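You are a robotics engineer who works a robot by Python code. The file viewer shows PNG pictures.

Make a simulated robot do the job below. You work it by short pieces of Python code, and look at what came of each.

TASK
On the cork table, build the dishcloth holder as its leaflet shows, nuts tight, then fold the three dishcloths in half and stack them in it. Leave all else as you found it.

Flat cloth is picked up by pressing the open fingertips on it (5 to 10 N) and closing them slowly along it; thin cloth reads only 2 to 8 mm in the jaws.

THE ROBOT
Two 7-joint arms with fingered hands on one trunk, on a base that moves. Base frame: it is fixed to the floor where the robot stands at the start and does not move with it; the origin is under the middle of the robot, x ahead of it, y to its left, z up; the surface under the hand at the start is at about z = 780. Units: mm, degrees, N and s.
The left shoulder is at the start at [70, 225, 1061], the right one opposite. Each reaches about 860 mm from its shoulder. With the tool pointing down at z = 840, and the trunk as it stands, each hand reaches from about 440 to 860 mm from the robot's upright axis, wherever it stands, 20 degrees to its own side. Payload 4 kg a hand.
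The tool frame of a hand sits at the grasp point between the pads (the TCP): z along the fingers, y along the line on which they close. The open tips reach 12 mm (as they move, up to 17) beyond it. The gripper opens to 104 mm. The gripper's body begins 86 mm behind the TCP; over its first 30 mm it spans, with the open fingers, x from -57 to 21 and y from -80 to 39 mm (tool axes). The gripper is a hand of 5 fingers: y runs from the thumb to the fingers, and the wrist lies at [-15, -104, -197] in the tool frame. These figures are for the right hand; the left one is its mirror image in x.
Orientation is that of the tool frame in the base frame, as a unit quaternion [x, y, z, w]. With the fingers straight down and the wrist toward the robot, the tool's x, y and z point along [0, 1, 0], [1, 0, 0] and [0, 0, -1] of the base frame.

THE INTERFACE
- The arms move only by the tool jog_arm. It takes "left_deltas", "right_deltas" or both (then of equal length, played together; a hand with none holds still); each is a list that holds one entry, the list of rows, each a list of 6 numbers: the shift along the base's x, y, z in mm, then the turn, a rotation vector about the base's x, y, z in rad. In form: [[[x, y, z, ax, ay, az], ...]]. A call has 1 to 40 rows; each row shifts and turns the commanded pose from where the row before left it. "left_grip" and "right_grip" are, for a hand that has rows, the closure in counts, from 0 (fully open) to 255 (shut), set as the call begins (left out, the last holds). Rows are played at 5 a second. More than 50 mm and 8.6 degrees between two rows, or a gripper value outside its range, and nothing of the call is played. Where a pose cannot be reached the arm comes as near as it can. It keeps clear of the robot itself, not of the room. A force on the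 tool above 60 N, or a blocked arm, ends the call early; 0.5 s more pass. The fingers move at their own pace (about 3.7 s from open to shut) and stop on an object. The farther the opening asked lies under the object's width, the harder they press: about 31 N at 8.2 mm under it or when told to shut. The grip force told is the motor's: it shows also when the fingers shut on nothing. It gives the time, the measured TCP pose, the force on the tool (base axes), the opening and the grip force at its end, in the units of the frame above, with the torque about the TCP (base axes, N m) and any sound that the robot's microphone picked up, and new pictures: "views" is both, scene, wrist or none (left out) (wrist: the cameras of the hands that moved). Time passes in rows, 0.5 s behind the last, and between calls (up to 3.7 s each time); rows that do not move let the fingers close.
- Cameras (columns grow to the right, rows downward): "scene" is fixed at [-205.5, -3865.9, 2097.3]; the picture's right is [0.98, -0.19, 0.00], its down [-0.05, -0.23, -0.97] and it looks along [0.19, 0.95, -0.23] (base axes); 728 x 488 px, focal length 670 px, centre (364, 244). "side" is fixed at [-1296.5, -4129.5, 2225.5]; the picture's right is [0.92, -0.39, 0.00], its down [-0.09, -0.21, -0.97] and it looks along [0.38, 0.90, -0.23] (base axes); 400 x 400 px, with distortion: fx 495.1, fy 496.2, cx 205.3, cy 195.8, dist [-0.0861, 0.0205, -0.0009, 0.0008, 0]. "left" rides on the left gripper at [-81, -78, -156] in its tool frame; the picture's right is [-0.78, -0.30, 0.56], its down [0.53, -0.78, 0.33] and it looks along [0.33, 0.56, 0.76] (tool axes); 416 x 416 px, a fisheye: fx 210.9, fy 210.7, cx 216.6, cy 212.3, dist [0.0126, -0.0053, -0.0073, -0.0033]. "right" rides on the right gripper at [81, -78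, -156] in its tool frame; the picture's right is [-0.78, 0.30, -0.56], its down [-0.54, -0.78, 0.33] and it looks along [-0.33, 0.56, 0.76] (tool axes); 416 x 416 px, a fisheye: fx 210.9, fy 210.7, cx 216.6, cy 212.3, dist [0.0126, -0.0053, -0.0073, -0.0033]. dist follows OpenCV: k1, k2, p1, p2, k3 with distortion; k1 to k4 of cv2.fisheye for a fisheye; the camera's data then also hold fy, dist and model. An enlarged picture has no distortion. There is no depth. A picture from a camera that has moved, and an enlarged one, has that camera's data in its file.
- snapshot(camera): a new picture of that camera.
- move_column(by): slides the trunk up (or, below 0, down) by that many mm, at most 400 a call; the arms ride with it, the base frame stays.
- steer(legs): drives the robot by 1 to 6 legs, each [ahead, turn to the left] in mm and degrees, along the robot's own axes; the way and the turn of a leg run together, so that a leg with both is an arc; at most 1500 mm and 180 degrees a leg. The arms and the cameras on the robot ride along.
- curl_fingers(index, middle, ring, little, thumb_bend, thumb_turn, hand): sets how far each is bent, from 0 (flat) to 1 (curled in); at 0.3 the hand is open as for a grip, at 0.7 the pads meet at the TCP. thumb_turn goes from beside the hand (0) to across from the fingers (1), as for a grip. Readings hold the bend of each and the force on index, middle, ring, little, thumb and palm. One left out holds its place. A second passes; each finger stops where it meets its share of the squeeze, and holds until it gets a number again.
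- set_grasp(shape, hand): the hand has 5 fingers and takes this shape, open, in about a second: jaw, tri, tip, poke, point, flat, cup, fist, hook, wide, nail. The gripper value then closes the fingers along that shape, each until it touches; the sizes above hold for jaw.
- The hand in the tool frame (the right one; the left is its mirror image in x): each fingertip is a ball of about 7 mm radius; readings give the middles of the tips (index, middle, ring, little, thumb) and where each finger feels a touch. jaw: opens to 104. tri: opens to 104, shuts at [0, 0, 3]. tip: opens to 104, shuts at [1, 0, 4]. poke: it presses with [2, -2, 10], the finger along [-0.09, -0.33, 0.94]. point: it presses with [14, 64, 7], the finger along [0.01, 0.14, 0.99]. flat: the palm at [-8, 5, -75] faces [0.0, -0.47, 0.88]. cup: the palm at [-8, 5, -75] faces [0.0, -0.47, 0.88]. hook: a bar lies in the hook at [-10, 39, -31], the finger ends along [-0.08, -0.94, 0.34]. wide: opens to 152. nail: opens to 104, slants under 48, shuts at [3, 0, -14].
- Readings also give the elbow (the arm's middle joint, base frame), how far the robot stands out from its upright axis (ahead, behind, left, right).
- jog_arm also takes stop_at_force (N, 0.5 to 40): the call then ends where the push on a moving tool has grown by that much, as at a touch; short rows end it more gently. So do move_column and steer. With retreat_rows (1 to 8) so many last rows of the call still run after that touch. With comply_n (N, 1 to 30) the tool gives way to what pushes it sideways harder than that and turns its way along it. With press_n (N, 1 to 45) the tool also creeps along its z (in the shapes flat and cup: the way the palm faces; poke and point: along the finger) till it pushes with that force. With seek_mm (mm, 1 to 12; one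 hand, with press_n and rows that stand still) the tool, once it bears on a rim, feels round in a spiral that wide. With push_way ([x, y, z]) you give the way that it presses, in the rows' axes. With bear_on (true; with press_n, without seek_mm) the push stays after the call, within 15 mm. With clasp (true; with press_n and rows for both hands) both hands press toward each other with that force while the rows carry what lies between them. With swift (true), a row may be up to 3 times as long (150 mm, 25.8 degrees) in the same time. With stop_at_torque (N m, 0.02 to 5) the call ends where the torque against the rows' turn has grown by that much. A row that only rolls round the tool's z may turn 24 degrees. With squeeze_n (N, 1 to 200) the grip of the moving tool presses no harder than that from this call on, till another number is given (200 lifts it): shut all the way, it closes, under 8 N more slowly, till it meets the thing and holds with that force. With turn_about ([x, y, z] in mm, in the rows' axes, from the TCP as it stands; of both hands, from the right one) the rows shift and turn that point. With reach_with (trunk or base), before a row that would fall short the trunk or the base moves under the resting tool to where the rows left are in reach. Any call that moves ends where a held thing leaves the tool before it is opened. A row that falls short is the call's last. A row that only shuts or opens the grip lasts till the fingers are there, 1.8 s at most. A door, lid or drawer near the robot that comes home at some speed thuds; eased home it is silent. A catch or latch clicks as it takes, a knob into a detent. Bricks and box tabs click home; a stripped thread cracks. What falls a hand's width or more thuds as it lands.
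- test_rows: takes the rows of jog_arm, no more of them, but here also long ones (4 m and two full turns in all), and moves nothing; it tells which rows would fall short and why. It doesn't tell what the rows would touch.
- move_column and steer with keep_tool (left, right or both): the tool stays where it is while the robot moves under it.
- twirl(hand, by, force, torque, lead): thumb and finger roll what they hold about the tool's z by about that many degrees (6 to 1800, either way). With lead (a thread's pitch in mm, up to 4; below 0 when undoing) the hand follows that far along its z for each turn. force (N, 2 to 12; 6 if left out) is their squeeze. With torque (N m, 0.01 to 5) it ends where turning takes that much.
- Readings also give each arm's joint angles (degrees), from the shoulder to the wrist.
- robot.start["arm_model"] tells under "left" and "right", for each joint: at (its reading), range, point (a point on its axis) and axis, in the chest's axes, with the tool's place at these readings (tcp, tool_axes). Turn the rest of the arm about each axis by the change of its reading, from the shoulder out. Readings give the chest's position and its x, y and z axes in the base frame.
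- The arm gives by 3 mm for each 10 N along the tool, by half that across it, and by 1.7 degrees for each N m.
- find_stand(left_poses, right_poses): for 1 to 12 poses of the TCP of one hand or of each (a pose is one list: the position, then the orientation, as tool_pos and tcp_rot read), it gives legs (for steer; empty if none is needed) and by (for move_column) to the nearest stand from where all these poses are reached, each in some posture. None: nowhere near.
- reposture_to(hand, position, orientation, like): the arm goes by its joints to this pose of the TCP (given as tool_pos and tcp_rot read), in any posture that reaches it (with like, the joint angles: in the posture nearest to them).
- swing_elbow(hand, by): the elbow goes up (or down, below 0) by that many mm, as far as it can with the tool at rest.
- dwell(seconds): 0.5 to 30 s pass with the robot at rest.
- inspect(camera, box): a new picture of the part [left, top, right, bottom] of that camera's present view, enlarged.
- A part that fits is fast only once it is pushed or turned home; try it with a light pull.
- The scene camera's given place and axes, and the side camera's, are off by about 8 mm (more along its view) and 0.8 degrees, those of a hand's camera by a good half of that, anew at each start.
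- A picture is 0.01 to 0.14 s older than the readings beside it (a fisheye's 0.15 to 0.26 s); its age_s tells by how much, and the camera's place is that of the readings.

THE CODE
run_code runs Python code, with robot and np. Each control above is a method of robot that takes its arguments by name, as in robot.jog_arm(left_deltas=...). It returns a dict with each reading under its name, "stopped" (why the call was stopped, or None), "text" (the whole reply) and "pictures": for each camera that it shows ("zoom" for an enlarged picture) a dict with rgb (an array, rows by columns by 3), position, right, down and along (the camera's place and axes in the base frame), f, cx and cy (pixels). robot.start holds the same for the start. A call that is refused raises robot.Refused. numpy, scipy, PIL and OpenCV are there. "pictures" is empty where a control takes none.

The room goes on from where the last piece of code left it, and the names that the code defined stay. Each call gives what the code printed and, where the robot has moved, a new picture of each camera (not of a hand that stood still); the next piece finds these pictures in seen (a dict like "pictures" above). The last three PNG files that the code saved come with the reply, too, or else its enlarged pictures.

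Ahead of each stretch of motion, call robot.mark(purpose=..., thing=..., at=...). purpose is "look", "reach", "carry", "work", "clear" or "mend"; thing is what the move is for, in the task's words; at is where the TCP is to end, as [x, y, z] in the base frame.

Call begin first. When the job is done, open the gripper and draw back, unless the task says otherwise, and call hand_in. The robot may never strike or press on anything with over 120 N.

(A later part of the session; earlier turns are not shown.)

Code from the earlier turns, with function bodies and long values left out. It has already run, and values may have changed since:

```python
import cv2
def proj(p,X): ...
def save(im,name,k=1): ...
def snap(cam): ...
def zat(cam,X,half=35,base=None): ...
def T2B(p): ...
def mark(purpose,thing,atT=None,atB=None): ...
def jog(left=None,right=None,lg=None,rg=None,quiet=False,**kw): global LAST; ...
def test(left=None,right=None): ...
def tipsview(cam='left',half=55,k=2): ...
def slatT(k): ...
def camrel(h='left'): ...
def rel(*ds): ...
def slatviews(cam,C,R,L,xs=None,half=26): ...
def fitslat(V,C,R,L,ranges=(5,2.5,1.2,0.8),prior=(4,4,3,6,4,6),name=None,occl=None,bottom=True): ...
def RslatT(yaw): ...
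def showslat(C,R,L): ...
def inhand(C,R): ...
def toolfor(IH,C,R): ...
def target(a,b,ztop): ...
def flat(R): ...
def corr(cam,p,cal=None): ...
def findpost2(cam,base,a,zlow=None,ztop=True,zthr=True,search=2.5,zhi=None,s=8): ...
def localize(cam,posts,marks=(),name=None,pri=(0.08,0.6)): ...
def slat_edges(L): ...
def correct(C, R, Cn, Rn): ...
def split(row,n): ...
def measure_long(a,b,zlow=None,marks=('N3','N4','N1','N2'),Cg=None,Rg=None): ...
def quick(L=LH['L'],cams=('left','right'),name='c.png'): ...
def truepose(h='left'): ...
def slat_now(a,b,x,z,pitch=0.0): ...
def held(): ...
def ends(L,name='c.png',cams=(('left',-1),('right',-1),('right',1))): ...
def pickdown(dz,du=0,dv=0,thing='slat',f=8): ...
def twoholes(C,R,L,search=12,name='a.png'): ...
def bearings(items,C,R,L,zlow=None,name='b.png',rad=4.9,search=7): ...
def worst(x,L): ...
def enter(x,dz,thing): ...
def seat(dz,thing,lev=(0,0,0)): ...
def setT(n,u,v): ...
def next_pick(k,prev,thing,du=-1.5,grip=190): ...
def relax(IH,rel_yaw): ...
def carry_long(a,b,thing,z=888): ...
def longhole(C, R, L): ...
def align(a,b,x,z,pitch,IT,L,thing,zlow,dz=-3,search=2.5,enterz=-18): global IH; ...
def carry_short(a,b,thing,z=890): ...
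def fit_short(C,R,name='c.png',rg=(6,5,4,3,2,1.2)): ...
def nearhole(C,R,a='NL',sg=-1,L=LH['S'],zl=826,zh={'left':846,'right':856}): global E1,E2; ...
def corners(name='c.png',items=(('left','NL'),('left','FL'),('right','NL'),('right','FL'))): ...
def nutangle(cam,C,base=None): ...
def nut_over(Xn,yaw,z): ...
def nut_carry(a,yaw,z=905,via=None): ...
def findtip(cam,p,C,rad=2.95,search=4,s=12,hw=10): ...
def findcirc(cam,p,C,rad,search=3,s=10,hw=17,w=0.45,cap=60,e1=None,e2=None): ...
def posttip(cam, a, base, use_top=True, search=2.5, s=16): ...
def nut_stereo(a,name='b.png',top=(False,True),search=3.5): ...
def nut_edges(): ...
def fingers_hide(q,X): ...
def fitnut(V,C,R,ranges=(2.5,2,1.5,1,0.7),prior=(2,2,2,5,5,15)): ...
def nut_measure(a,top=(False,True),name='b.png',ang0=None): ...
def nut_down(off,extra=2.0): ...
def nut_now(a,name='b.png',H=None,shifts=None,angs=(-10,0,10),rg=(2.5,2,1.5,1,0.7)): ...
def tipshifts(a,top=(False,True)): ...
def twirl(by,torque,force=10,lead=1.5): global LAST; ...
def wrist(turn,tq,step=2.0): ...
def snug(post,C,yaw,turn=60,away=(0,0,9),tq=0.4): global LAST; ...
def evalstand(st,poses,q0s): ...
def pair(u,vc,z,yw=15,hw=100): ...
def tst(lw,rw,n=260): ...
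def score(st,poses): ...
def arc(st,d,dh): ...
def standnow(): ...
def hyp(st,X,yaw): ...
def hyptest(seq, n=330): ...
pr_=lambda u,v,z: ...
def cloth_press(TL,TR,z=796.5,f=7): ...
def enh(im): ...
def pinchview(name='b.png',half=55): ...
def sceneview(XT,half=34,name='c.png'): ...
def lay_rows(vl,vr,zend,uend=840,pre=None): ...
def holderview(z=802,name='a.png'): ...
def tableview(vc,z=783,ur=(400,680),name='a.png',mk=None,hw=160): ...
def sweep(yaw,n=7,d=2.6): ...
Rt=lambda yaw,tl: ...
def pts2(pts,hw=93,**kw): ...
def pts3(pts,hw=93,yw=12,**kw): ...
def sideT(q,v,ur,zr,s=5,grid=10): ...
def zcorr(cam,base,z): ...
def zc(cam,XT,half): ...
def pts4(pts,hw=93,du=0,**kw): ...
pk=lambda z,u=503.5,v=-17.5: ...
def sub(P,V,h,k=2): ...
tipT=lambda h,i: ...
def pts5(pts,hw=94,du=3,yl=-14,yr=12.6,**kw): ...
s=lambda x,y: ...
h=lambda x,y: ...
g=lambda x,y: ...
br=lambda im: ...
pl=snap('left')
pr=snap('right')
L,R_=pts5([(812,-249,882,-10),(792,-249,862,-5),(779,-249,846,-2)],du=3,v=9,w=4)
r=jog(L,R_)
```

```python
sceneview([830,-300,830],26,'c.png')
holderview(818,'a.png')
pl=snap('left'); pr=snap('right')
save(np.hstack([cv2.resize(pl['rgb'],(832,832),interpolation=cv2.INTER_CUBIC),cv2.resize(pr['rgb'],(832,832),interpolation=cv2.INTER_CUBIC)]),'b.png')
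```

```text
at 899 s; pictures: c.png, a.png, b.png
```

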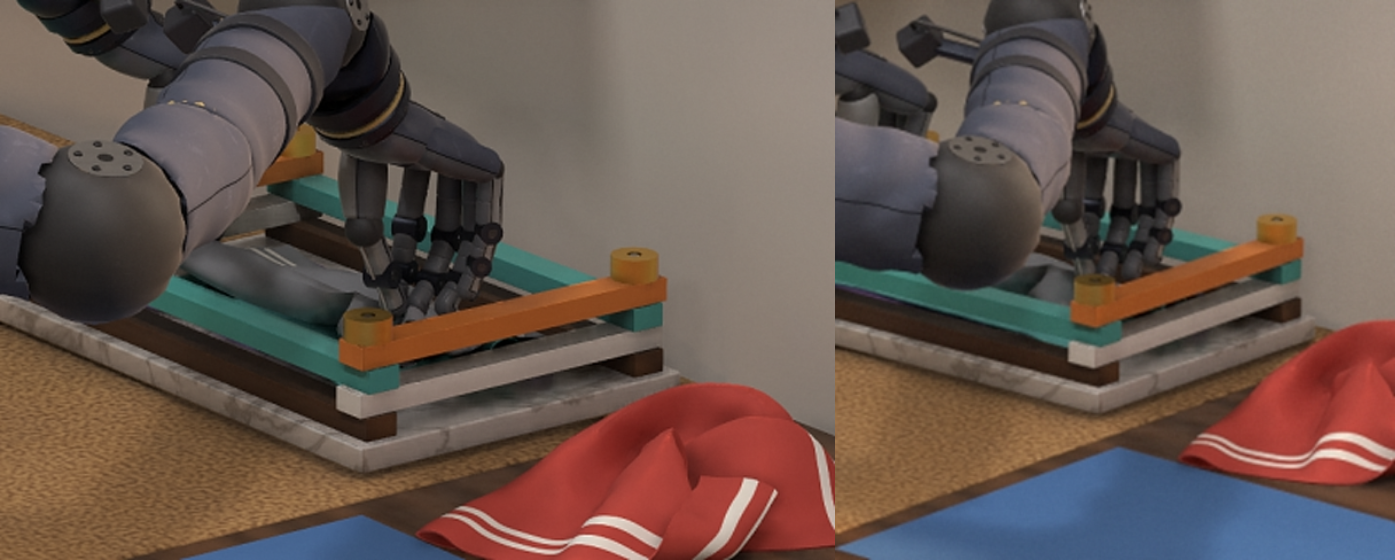

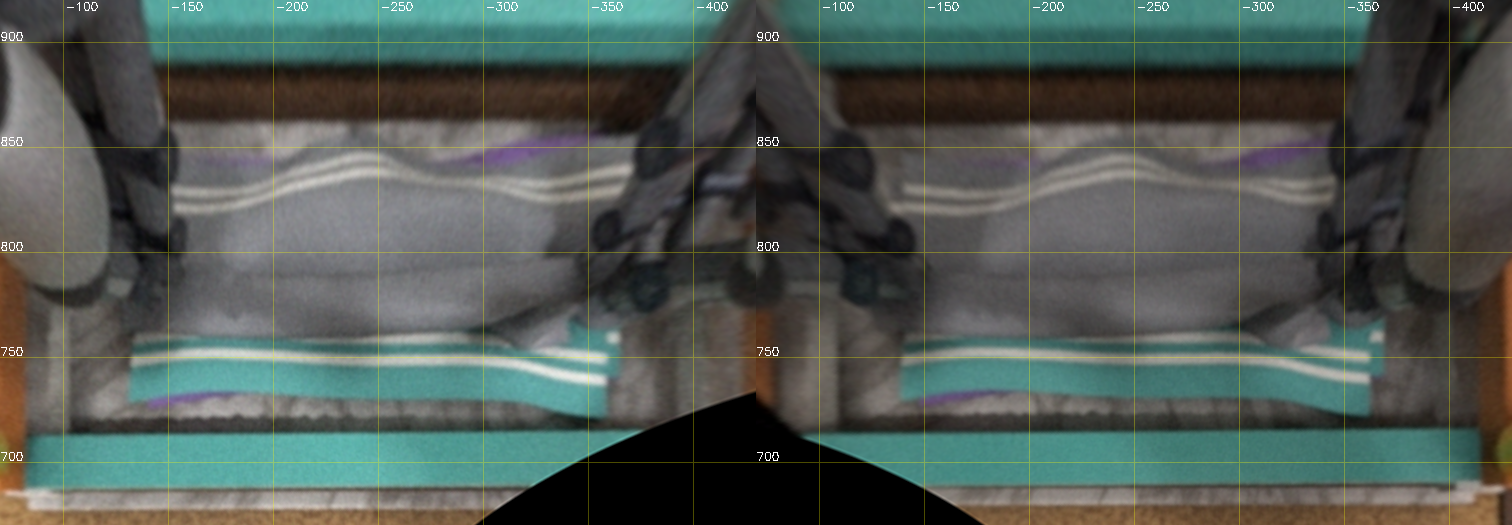

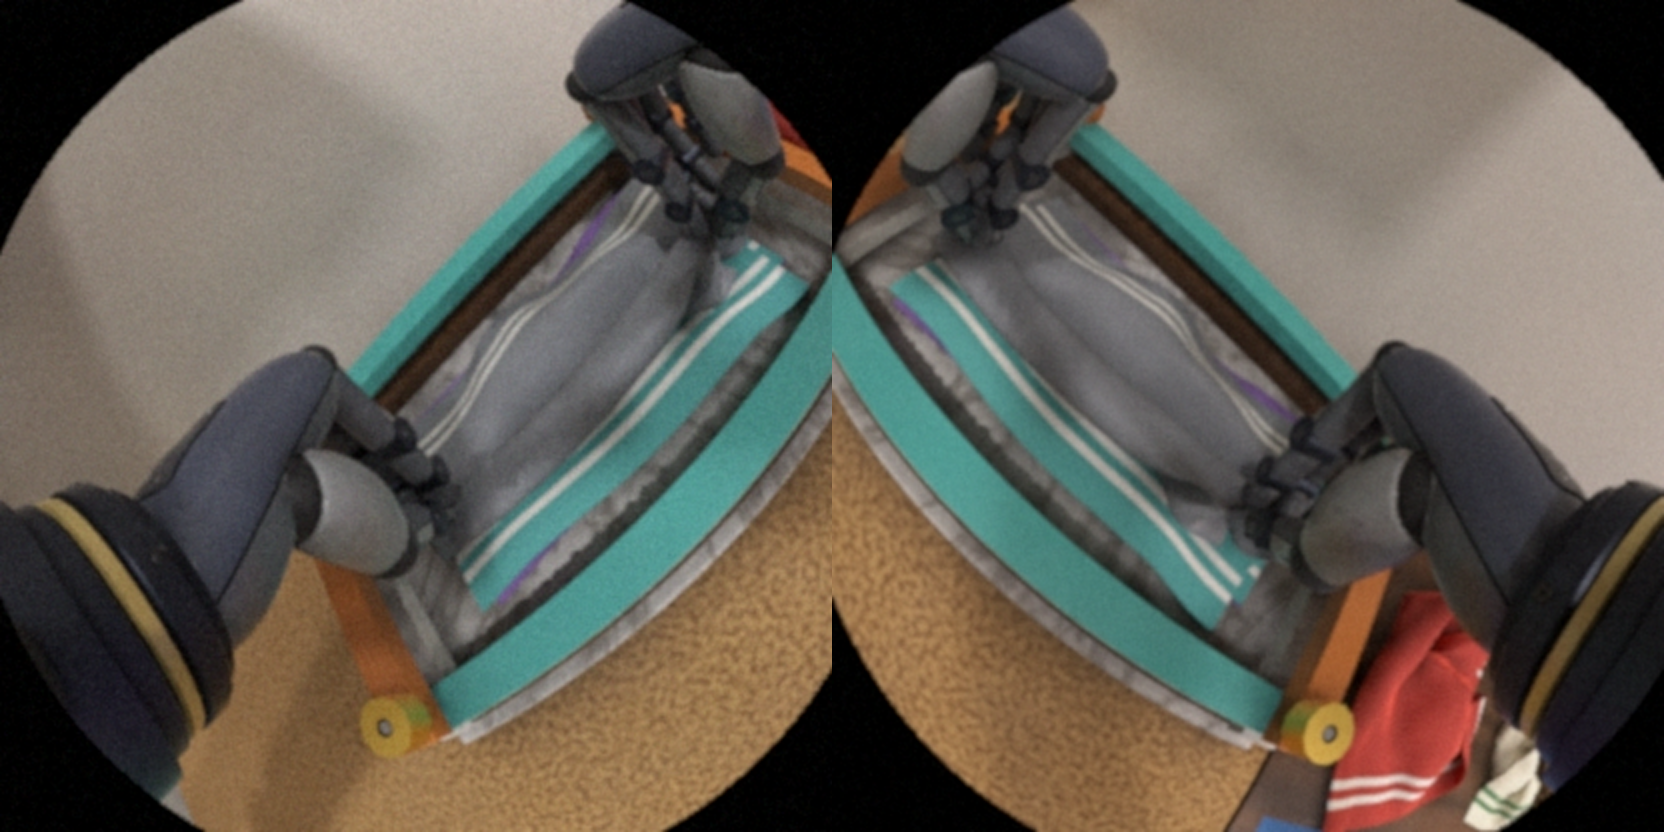

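```python
def ticks(cam,XT,half,pts,size=900,gain=1.0):
    z=zc(cam,XT,half); im=z['rgb'].astype(float); 
    s=size/im.shape[0]; im=cv2.resize(np.clip(255*(im/255)**gain,0,255).astype(np.uint8),None,fx=s,fy=s,interpolation=cv2.INTER_CUBIC)
    for p,lab in pts:
        q=proj(z,T2B(p))*s
        cv2.circle(im,(int(q[0]),int(q[1])),2,(255,255,0),-1); cv2.putText(im,lab,(int(q[0])-10,int(q[1])+16),0,0.4,(255,255,0),1)
    return im
pts=[([u,-378,797],str(u)) for u in range(740,881,20)]+[([u,-378,815],str(u)) for u in range(740,881,20)]+[([894,-409,865],'nut'),([698,-409,865],'nut')]
im=ticks('scene',[810,-380,820],14,pts,800,0.6)
save(im,'c.png')
zl=zat('left',T2B([815,-350,815]),45); zr=zat('right',T2B([815,-150,815]),45)
save(np.hstack([cv2.resize(zl['rgb'],(700,700)),cv2.resize(zr['rgb'],(700,700))]),'b.png')
```

```text
at 899 s; pictures: c.png, b.png
```

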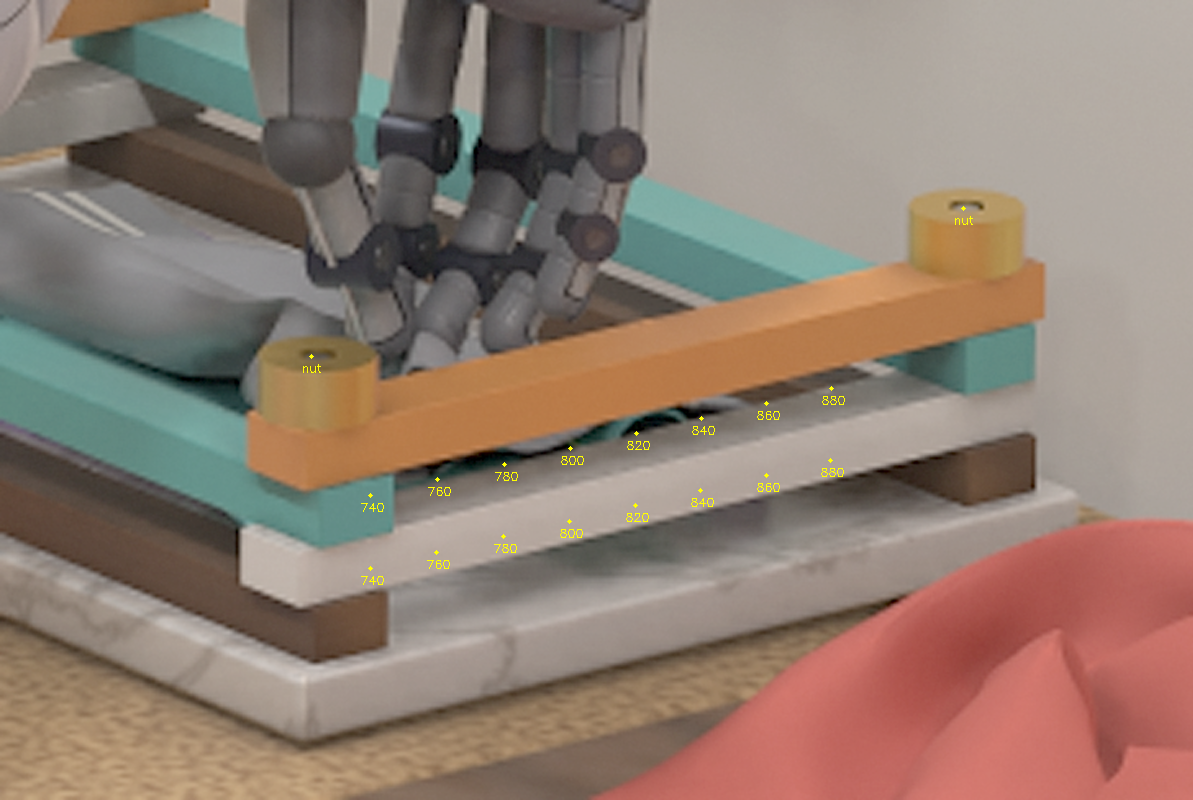

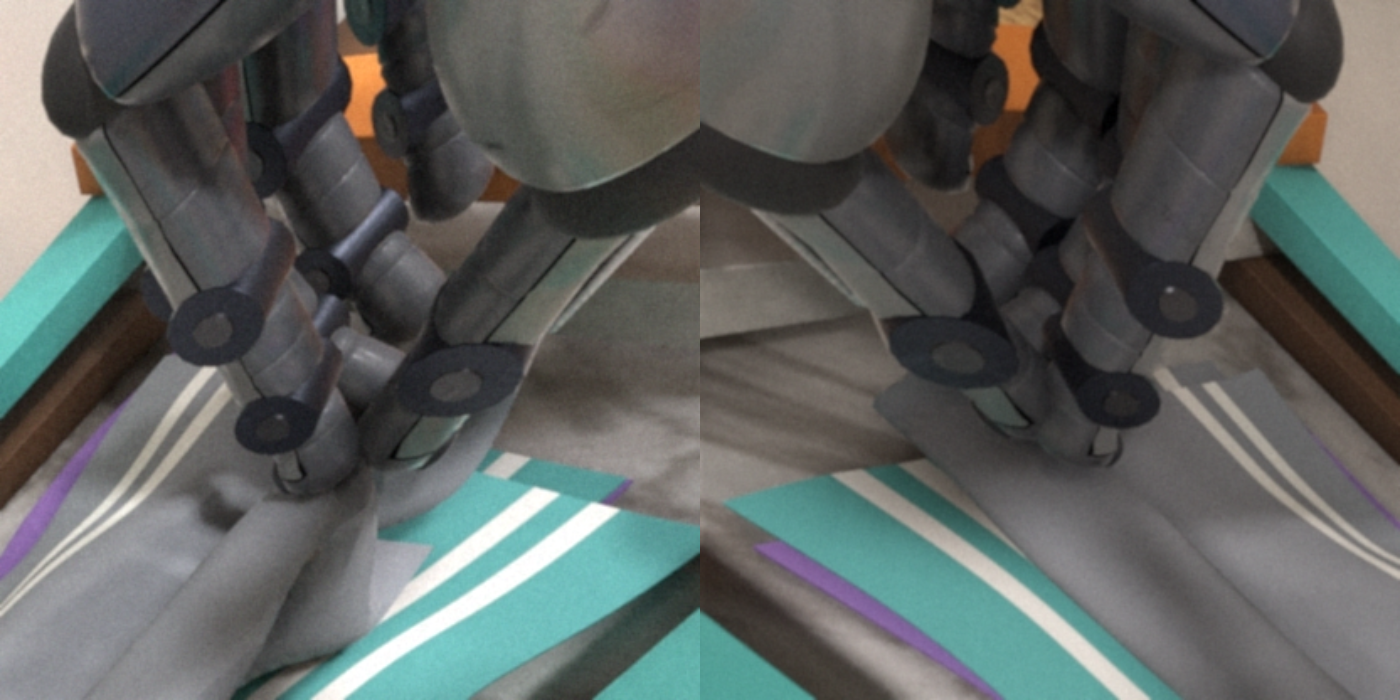

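```python
L,R_=pts5([(800,-249,872,-8),(835,-249,888,-15),(885,-249,890,-26),(915,-249,893,-34),(928,-249,920,-42),(928,-249,975,-44),(900,-249,990,-41),(845,-249,985,-34)],du=3,v=12,w=4)
print(len(L)); test(L,R_)
mark('mend','grey dishcloth',[845,-155,985])
r=jog(L,R_)
print(r['stopped'])
```

```text
29
every row is in reach
left fingertips at the last pose, as now bent (base frame): [[840.0, 182.0, 981.0], [837.0, 201.0, 983.0], [833.0, 215.0, 989.0], [825.0, 227.0, 1001.0], [832.0, 188.0, 981.0]]
right fingertips at the last pose, as now bent (base frame): [[910.0, 19.0, 982.0], [919.0, 6.0, 982.0], [930.0, -8.0, 988.0], [933.0, -22.0, 1001.0], [906.0, 8.0, 977.0]]
t 905.5 stopped None []
left T [ 845.1 -155.3  985.4] yaw -16.78 zax [ 0.562  0.    -0.827] F [-0.3  1.1  0.7] gap 0.0 gf 23.8 ff [0.0, 0.0, 0.0, 0.0, 0.0, 0.1]
   tips [[-5.8, -1.4, 2.8], [13.1, -0.7, 4.0], [27.4, 0.0, 0.6], [42.4, 0.9, -12.5], [1.1, -7.3, -0.1]] q [97.0, 6.0, -94.0, 77.0, 29.0, -63.0, 73.0] elb [ 532.  172. 1098.] chestz 1059.3
right T [ 848.  -343.9  985.1] yaw 15.07 zax [ 0.56   0.004 -0.829] F [1.  0.8 0.2] gap 0.0 gf 24.0 ff [0.0, 0.0, 0.1, 0.0, 0.0, 0.0]
   tips [[5.9, -2.7, 2.2], [-9.8, -3.6, 2.4], [-28.4, -0.1, 0.9], [-43.0, 1.6, -11.9], [0.0, -14.3, 1.4]] q [73.0, 54.0, -60.0, 96.0, -139.0, 46.0, -146.0] elb [ 408. -549. 1009.] chestz 1059.3
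None
at 906 s; pictures: scene, right, left, side
```

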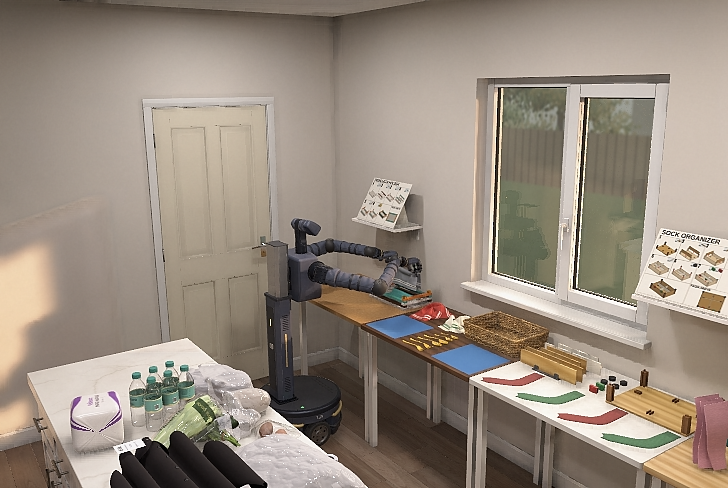

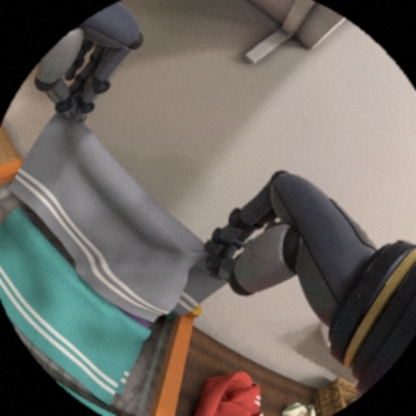

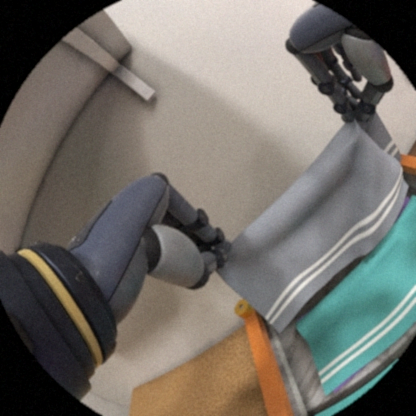

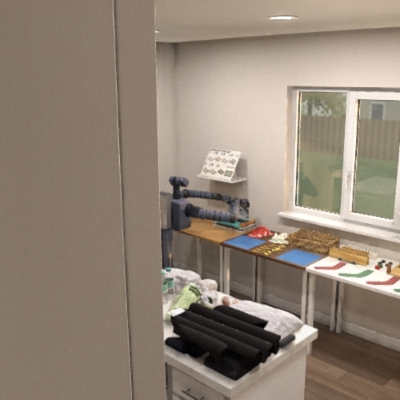

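```python
pts=[([u,-372,z],f'{u}' if z in(820,) else '') for u in range(800,901,20) for z in (820,840,860,880,900)]+[([894,-409,865],'nut'),([698,-409,865],'nut')]
im=ticks('scene',[830,-360,880],22,pts,800,0.7)
save(im,'c.png')
holderview(812,'a.png')
pl=snap('left'); pr=snap('right')
save(np.hstack([cv2.resize(pl['rgb'],(832,832),interpolation=cv2.INTER_CUBIC),cv2.resize(pr['rgb'],(832,832),interpolation=cv2.INTER_CUBIC)]),'b.png')
```

```text
at 906 s; pictures: c.png, a.png, b.png
```

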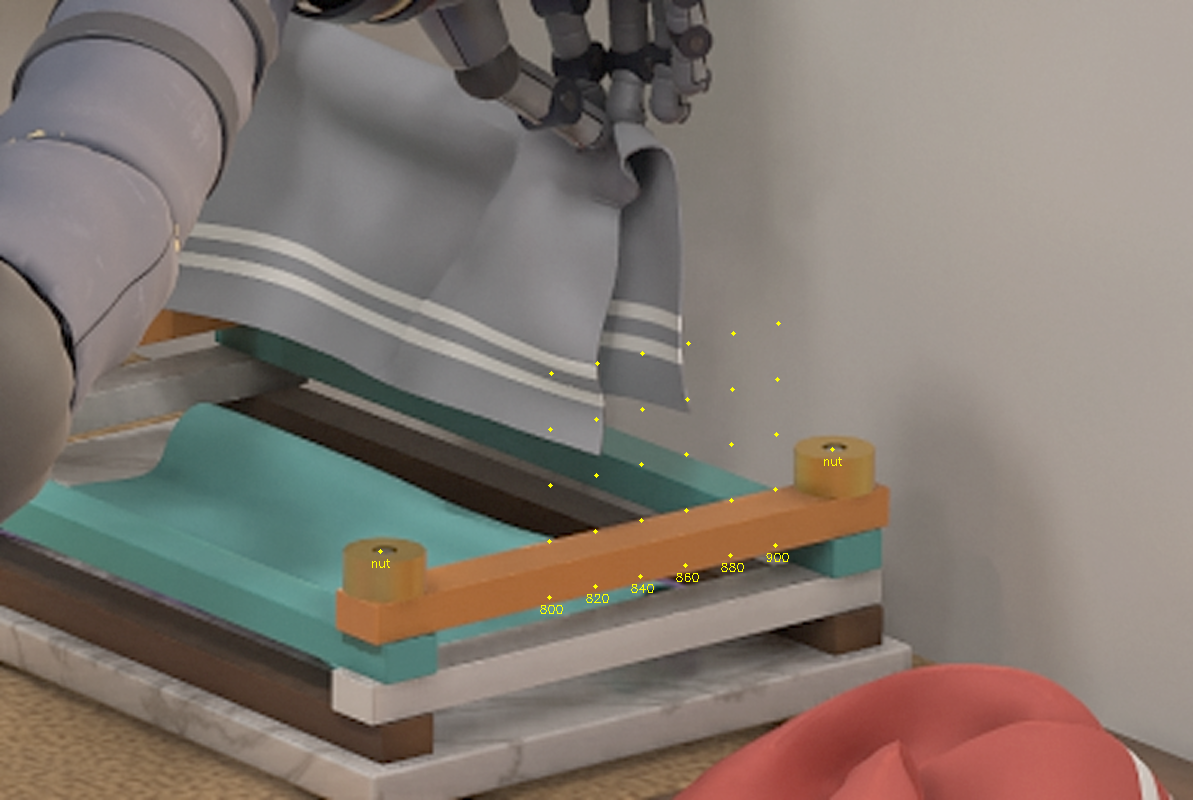

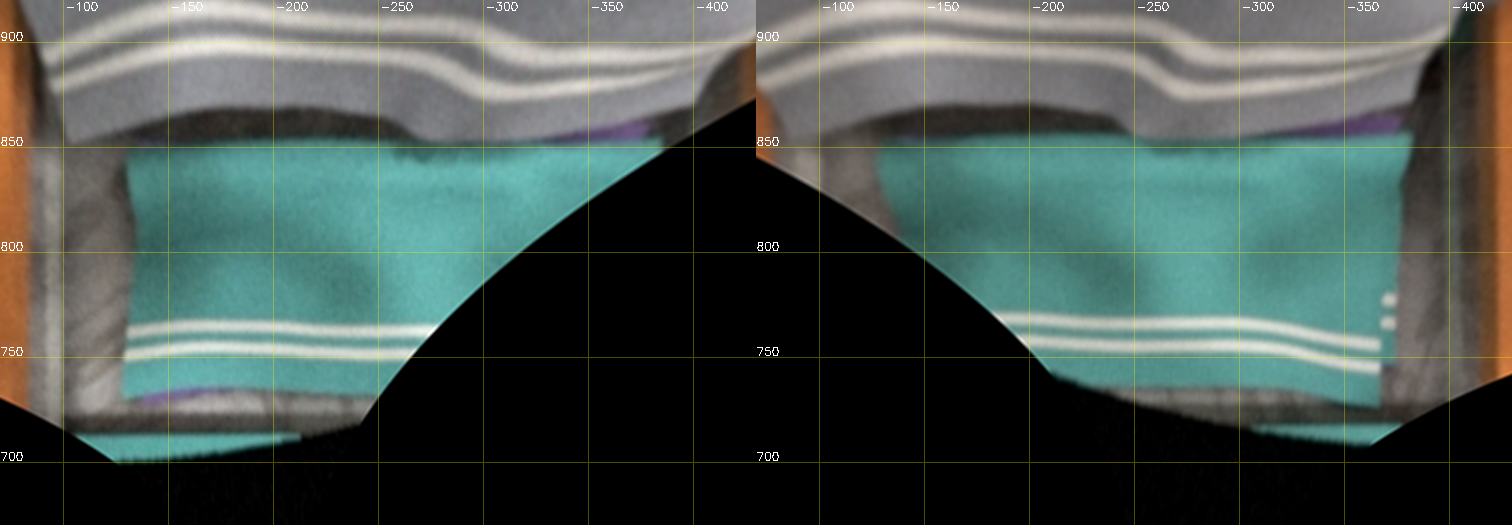

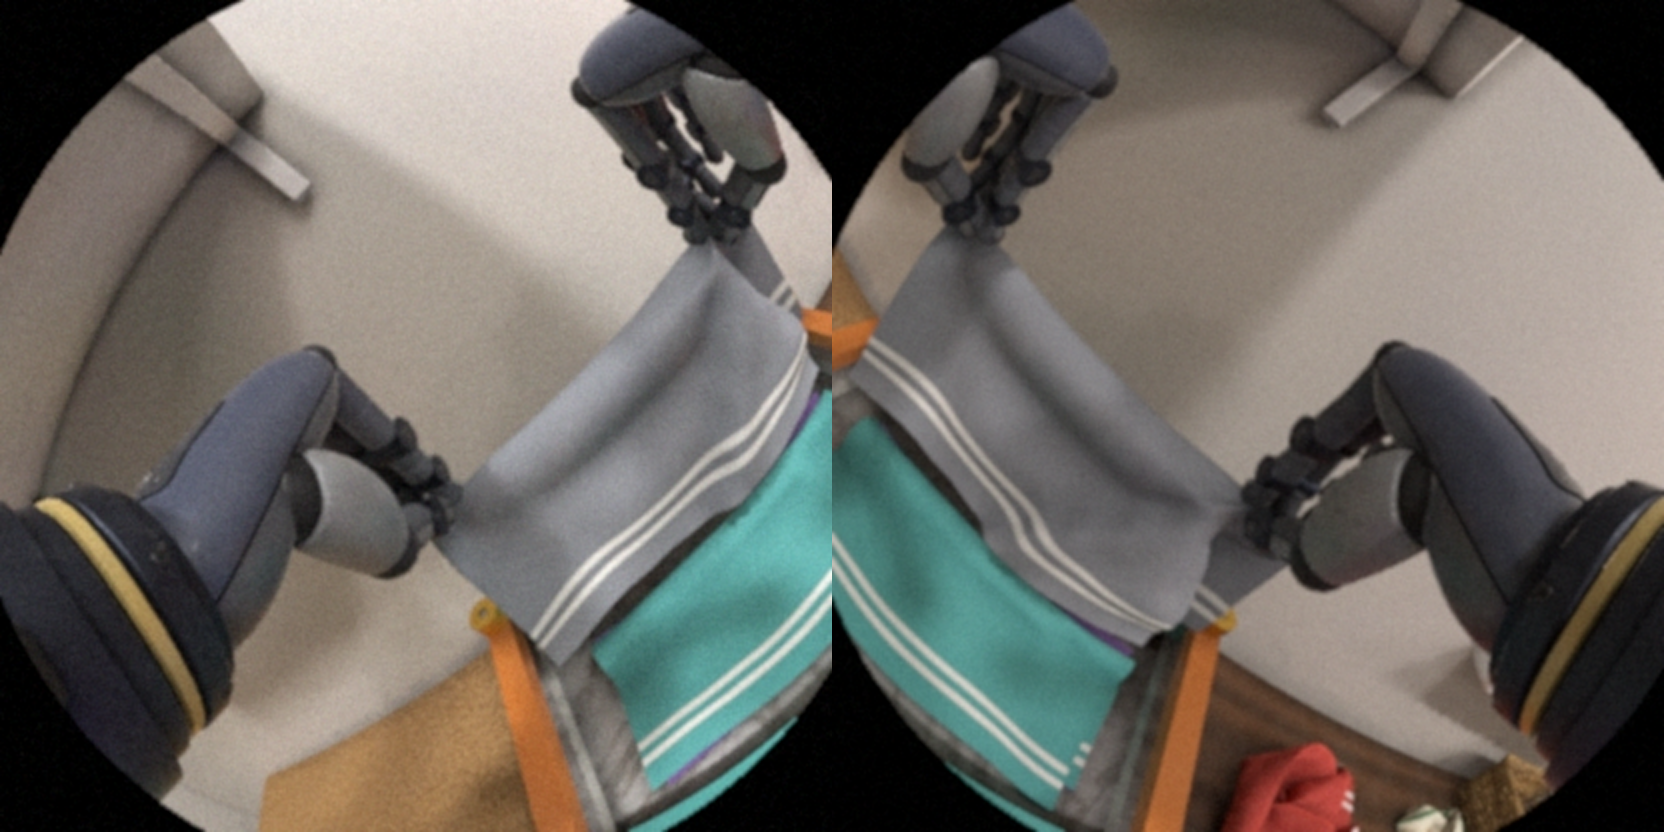

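```python
z=zc('scene',[830,-360,880],22); s=800/z['rgb'].shape[0]
from scipy.optimize import least_squares
def solve(px,fix):
    k,val=fix
    def f(x):
        p=list(x); p.insert(k,val); return proj(z,T2B(p))*s-np.array(px)
    x0=[830,-250,820]; del x0[k]
    x=least_squares(f,x0).x; p=list(x); p.insert(k,val); return np.round(p,1)
for px in [(205,405),(240,417),(300,440),(400,482),(480,513),(545,537)]:
    print(px,solve(px,(0,845)))
print('left edge',[solve(p,(1,-129)) for p in [(205,405),(180,425),(160,470),(100,485)]])
print('hem',[solve(p,(0,825)) for p in [(170,310),(260,327),(350,370),(450,402),(602,453)]])
```

```text
(205, 405) [ 845.  -117.3  818.1]
(240, 417) [ 845.  -138.2  818.7]
(300, 440) [ 845.  -173.5  818.9]
(400, 482) [ 845.  -231.5  817.7]
(480, 513) [ 845.  -277.   817.8]
(545, 537) [ 845.  -313.3  818.3]
left edge [array([ 836.2, -129. ,  822.6]), array([ 824.9, -129. ,  817.1]), array([ 816. , -129. ,  801.8]), array([ 789.1, -129. ,  801.1])]
hem [array([ 825. , -122.9,  858.6]), array([ 825., -176.,  865.]), array([ 825. , -228.2,  861.7]), array([ 825. , -284.9,  863.9]), array([ 825. , -368.9,  866.3])]
at 906 s; pictures: 2262_zoom.png
```

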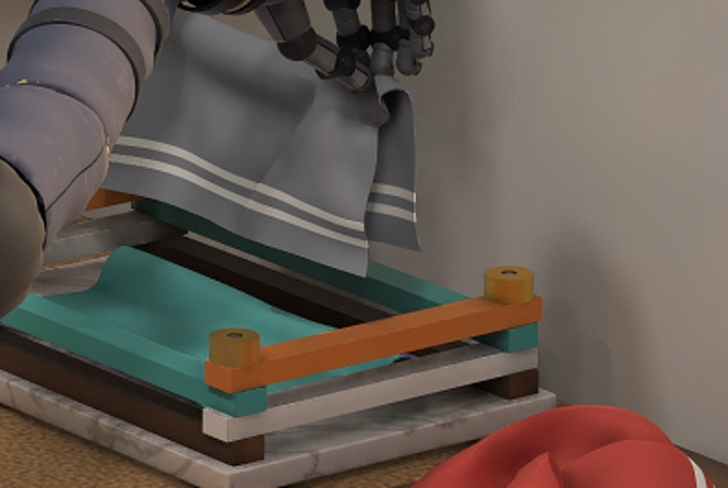

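```python
L,R_=pts5([(872,-249,962,-35),(874,-249,936,-34),(838,-249,930,-26),(818,-249,911,-19)],du=3,v=8,w=4)
print(len(L)); test(L,R_)
mark('carry','grey dishcloth',[818,-155,911])
r=jog(L,R_)
print(r['stopped'])
```

```text
18
every row is in reach
left fingertips at the last pose, as now bent (base frame): [[814.0, 171.0, 907.0], [811.0, 190.0, 908.0], [808.0, 205.0, 913.0], [803.0, 218.0, 926.0], [806.0, 177.0, 909.0]]
right fingertips at the last pose, as now bent (base frame): [[884.0, 9.0, 908.0], [893.0, -5.0, 909.0], [906.0, -17.0, 913.0], [911.0, -30.0, 926.0], [879.0, -2.0, 906.0]]
t 910.2 stopped None []
left T [ 817.7 -154.7  910.6] yaw -14.74 zax [ 0.323 -0.007 -0.946] F [0.2 0.3 1.7] gap 0.0 gf 24.4 ff [0.0, 0.0, 0.0, 0.1, 0.1, 0.0]
   tips [[-5.8, -1.4, 2.8], [13.1, -0.7, 4.0], [27.4, 0.0, 0.6], [42.4, 0.9, -12.5], [1.1, -7.3, -0.1]] q [93.0, 6.0, -93.0, 75.0, 41.0, -64.0, 68.0] elb [ 534.  170. 1076.] chestz 1059.8
right T [ 820.9 -342.9  910.8] yaw 13.42 zax [ 0.329 -0.003 -0.944] F [1.3 0.3 0.9] gap 0.0 gf 24.1 ff [0.0, 0.0, 0.0, 0.1, 0.1, 0.1]
   tips [[5.9, -2.7, 2.2], [-9.8, -3.6, 2.4], [-28.4, -0.1, 0.9], [-43.0, 1.6, -11.9], [0.0, -14.3, 1.4]] q [72.0, 54.0, -64.0, 94.0, -129.0, 53.0, -150.0] elb [ 408. -548. 1005.] chestz 1059.8
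None
at 910 s; pictures: scene, right, left, side
```

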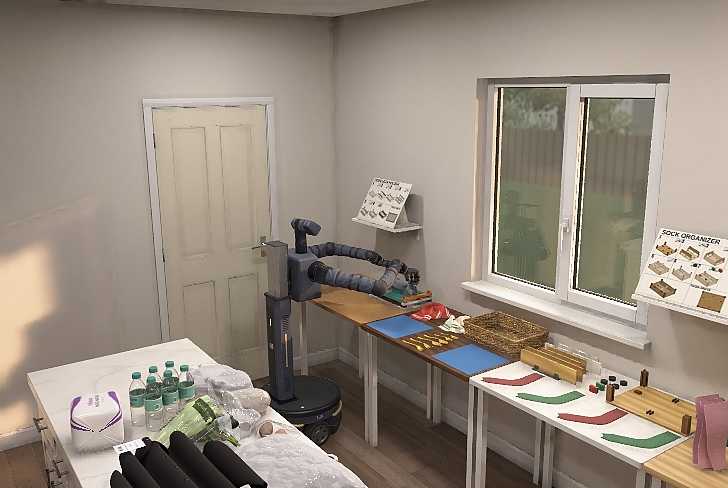

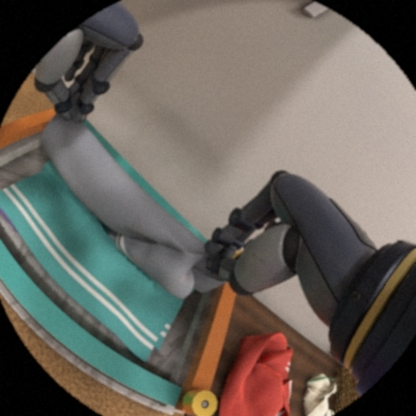

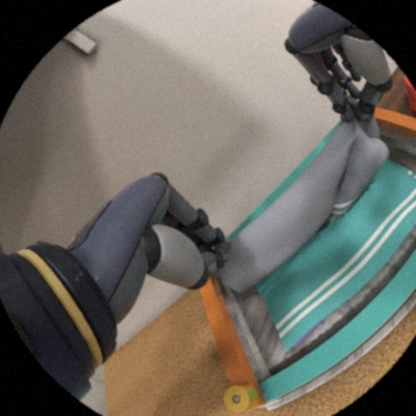

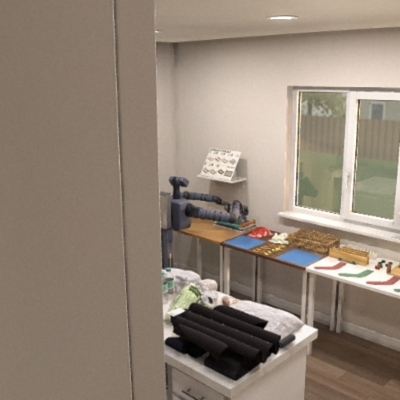

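```python
pts=[([u,-372,z],f'{u}' if z in(820,) else '') for u in range(800,901,20) for z in (820,860,880,900)]
im=ticks('scene',[820,-330,850],22,pts,800,0.7)
save(im,'c.png')
holderview(812,'a.png')
pl=snap('left'); pr=snap('right')
save(np.hstack([cv2.resize(pl['rgb'],(832,832),interpolation=cv2.INTER_CUBIC),cv2.resize(pr['rgb'],(832,832),interpolation=cv2.INTER_CUBIC)]),'b.png')
```

```text
at 910 s; pictures: c.png, a.png, b.png
```

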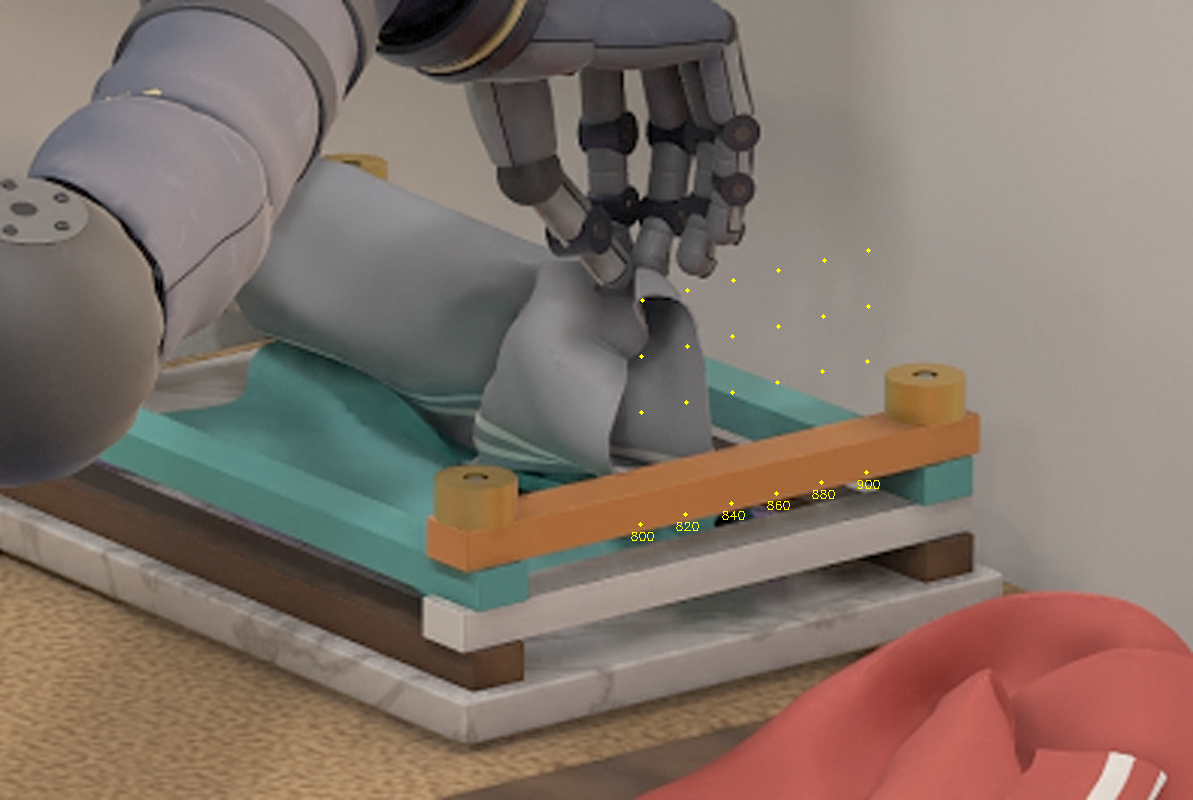

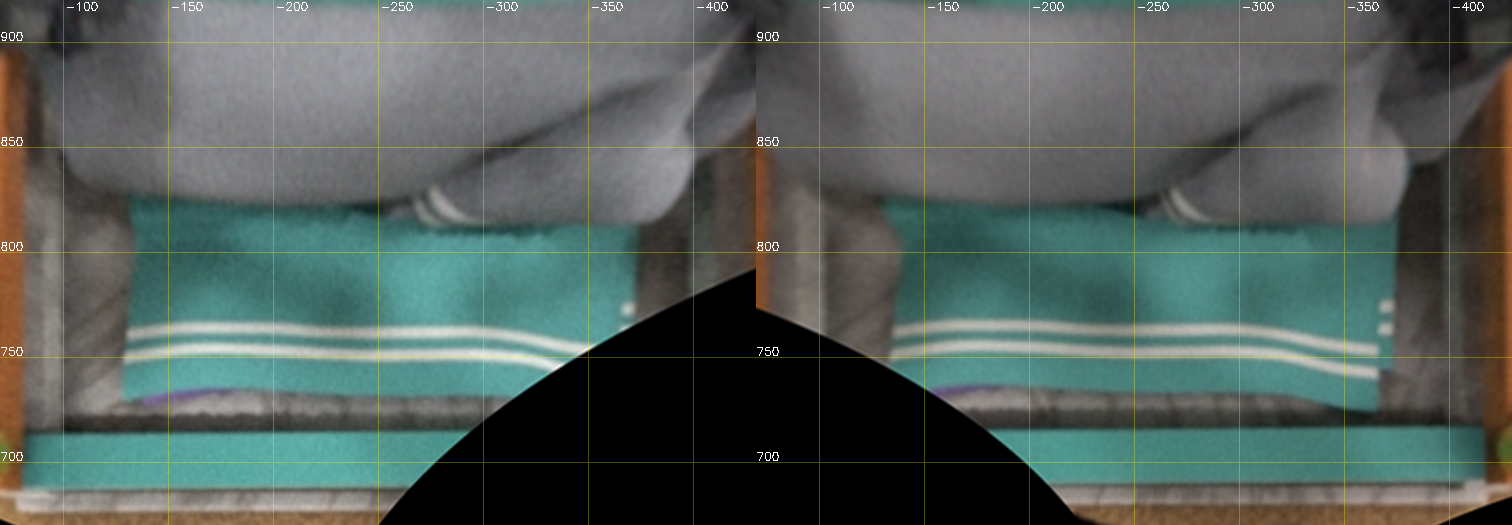

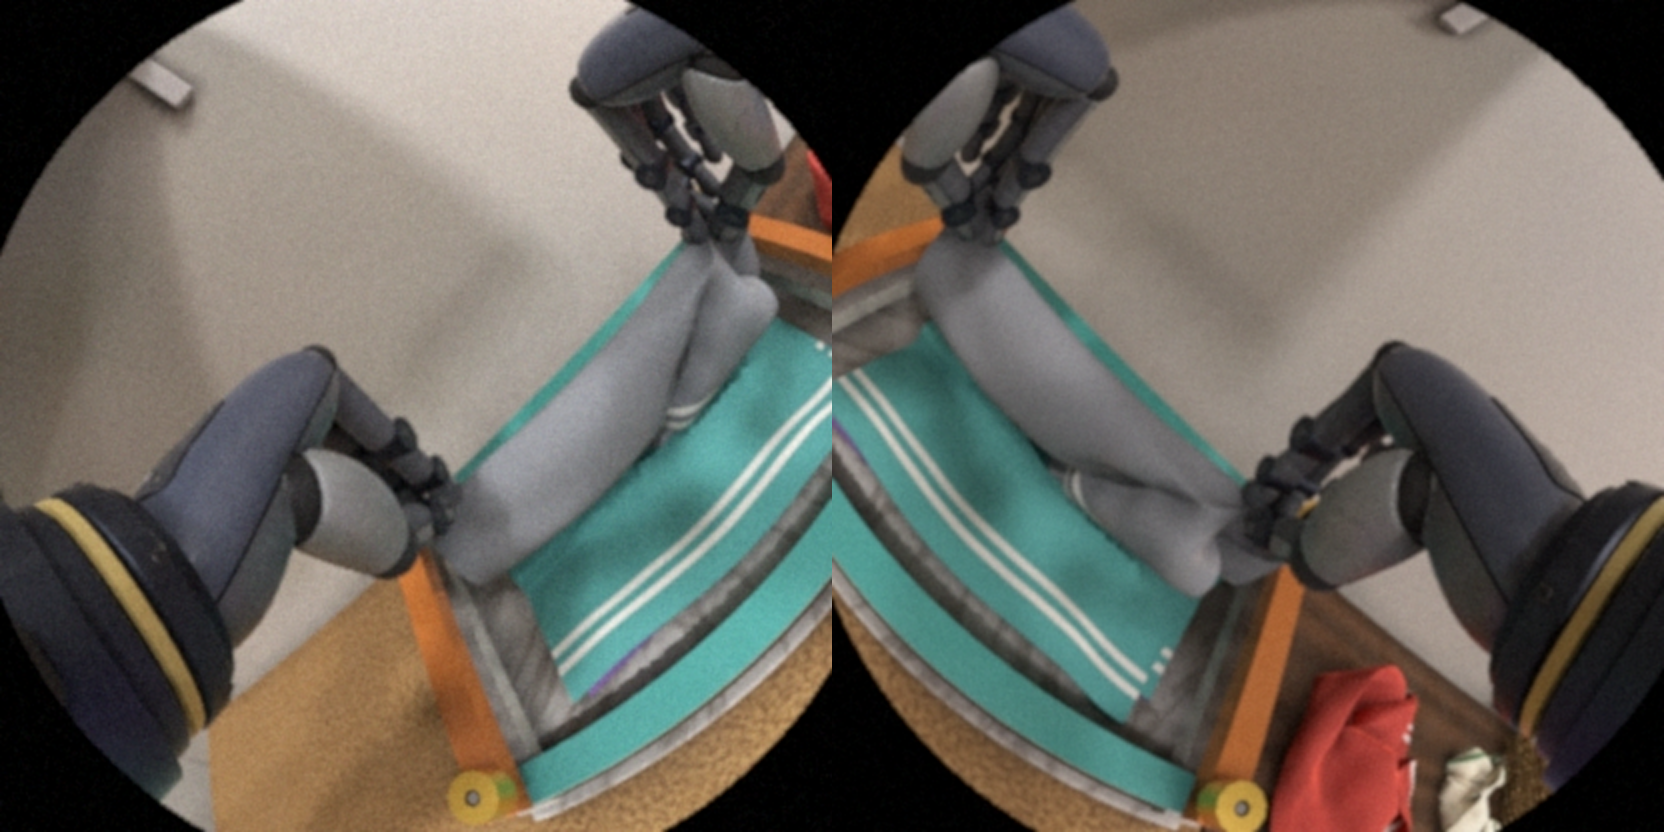

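```python
L,R_=pts5([(795,-249,886,-11),(772,-249,858,-5),(760,-249,838,-1)],du=3,v=9,w=4)
print(len(L)); test(L,R_)
mark('carry','grey dishcloth',[760,-155,838])
r=jog(L,R_)
print(r['stopped'])
```

```text
13
every row is in reach
left fingertips at the last pose, as now bent (base frame): [[760.0, 148.0, 835.0], [757.0, 167.0, 834.0], [756.0, 182.0, 838.0], [754.0, 197.0, 851.0], [753.0, 154.0, 838.0]]
right fingertips at the last pose, as now bent (base frame): [[830.0, -14.0, 837.0], [839.0, -28.0, 837.0], [852.0, -40.0, 838.0], [862.0, -52.0, 851.0], [825.0, -25.0, 838.0]]
t 913.3 stopped None []
left T [ 759.7 -155.4  837.9] yaw -13.92 zax [ 0.017  0.006 -1.   ] F [ 0.2  0.1 -0.5] gap 0.0 gf 24.0 ff [0.0, 0.0, 0.0, 0.1, 0.1, 0.1]
   tips [[-5.8, -1.4, 2.8], [13.1, -0.7, 4.0], [27.4, 0.0, 0.6], [42.4, 0.9, -12.5], [1.1, -7.3, -0.1]] q [88.0, 5.0, -92.0, 75.0, 55.0, -68.0, 64.0] elb [ 535.  167. 1049.] chestz 1059.1
right T [ 763.2 -342.2  839. ] yaw 12.59 zax [ 0.017  0.001 -1.   ] F [0.2 0.2 1.2] gap 0.0 gf 24.4 ff [0.1, 0.0, 0.1, 0.1, 0.0, 0.1]
   tips [[6.0, -2.1, 1.4], [-10.3, -3.8, 3.2], [-28.4, -0.1, 0.9], [-43.0, 1.6, -11.9], [0.0, -14.3, 1.4]] q [71.0, 54.0, -67.0, 94.0, -117.0, 63.0, -152.0] elb [ 404. -551.  998.] chestz 1059.1
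None
at 913 s; pictures: scene, right, left, side
```

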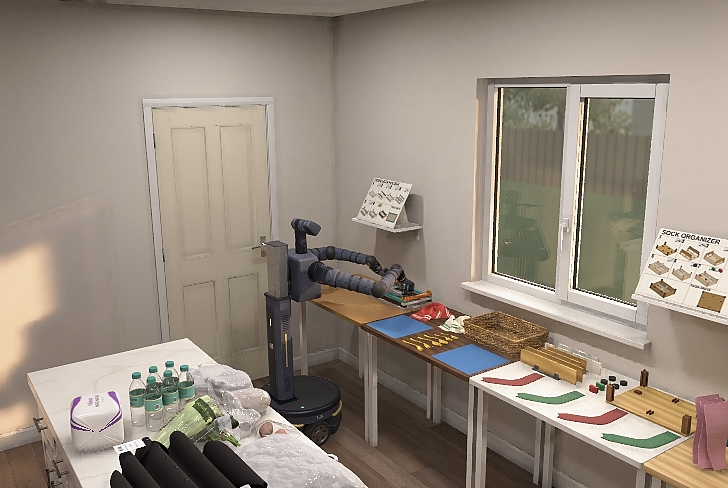

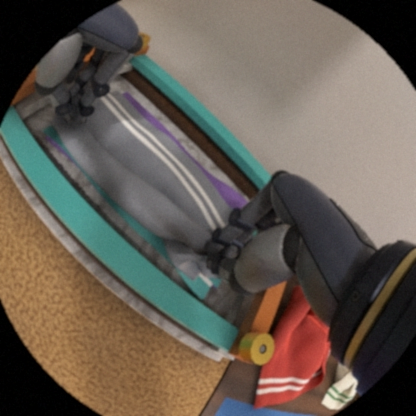

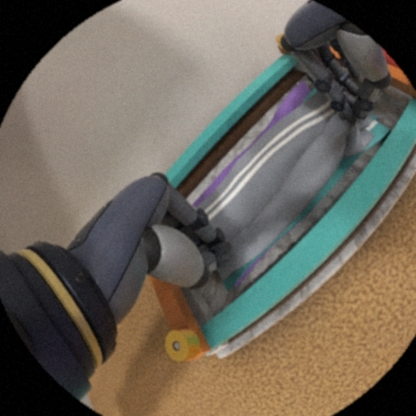

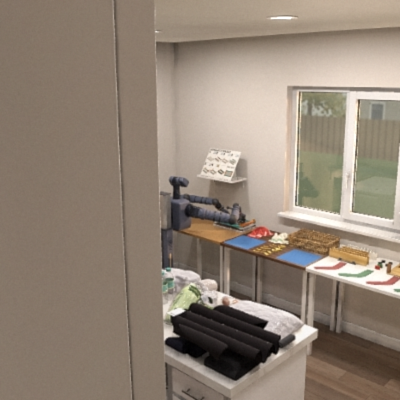

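```python
pts=[([u,-378,815],str(u)) for u in range(740,881,20)]
im=ticks('scene',[800,-330,825],19,pts,800,0.65)
save(im,'c.png')
holderview(818,'a.png')
zl=zat('left',T2B([810,-320,815]),60); zr=zat('right',T2B([810,-180,815]),60)
save(np.hstack([cv2.resize(zl['rgb'],(750,750)),cv2.resize(zr['rgb'],(750,750))]),'b.png')
```

```text
at 913 s; pictures: c.png, a.png, b.png
```

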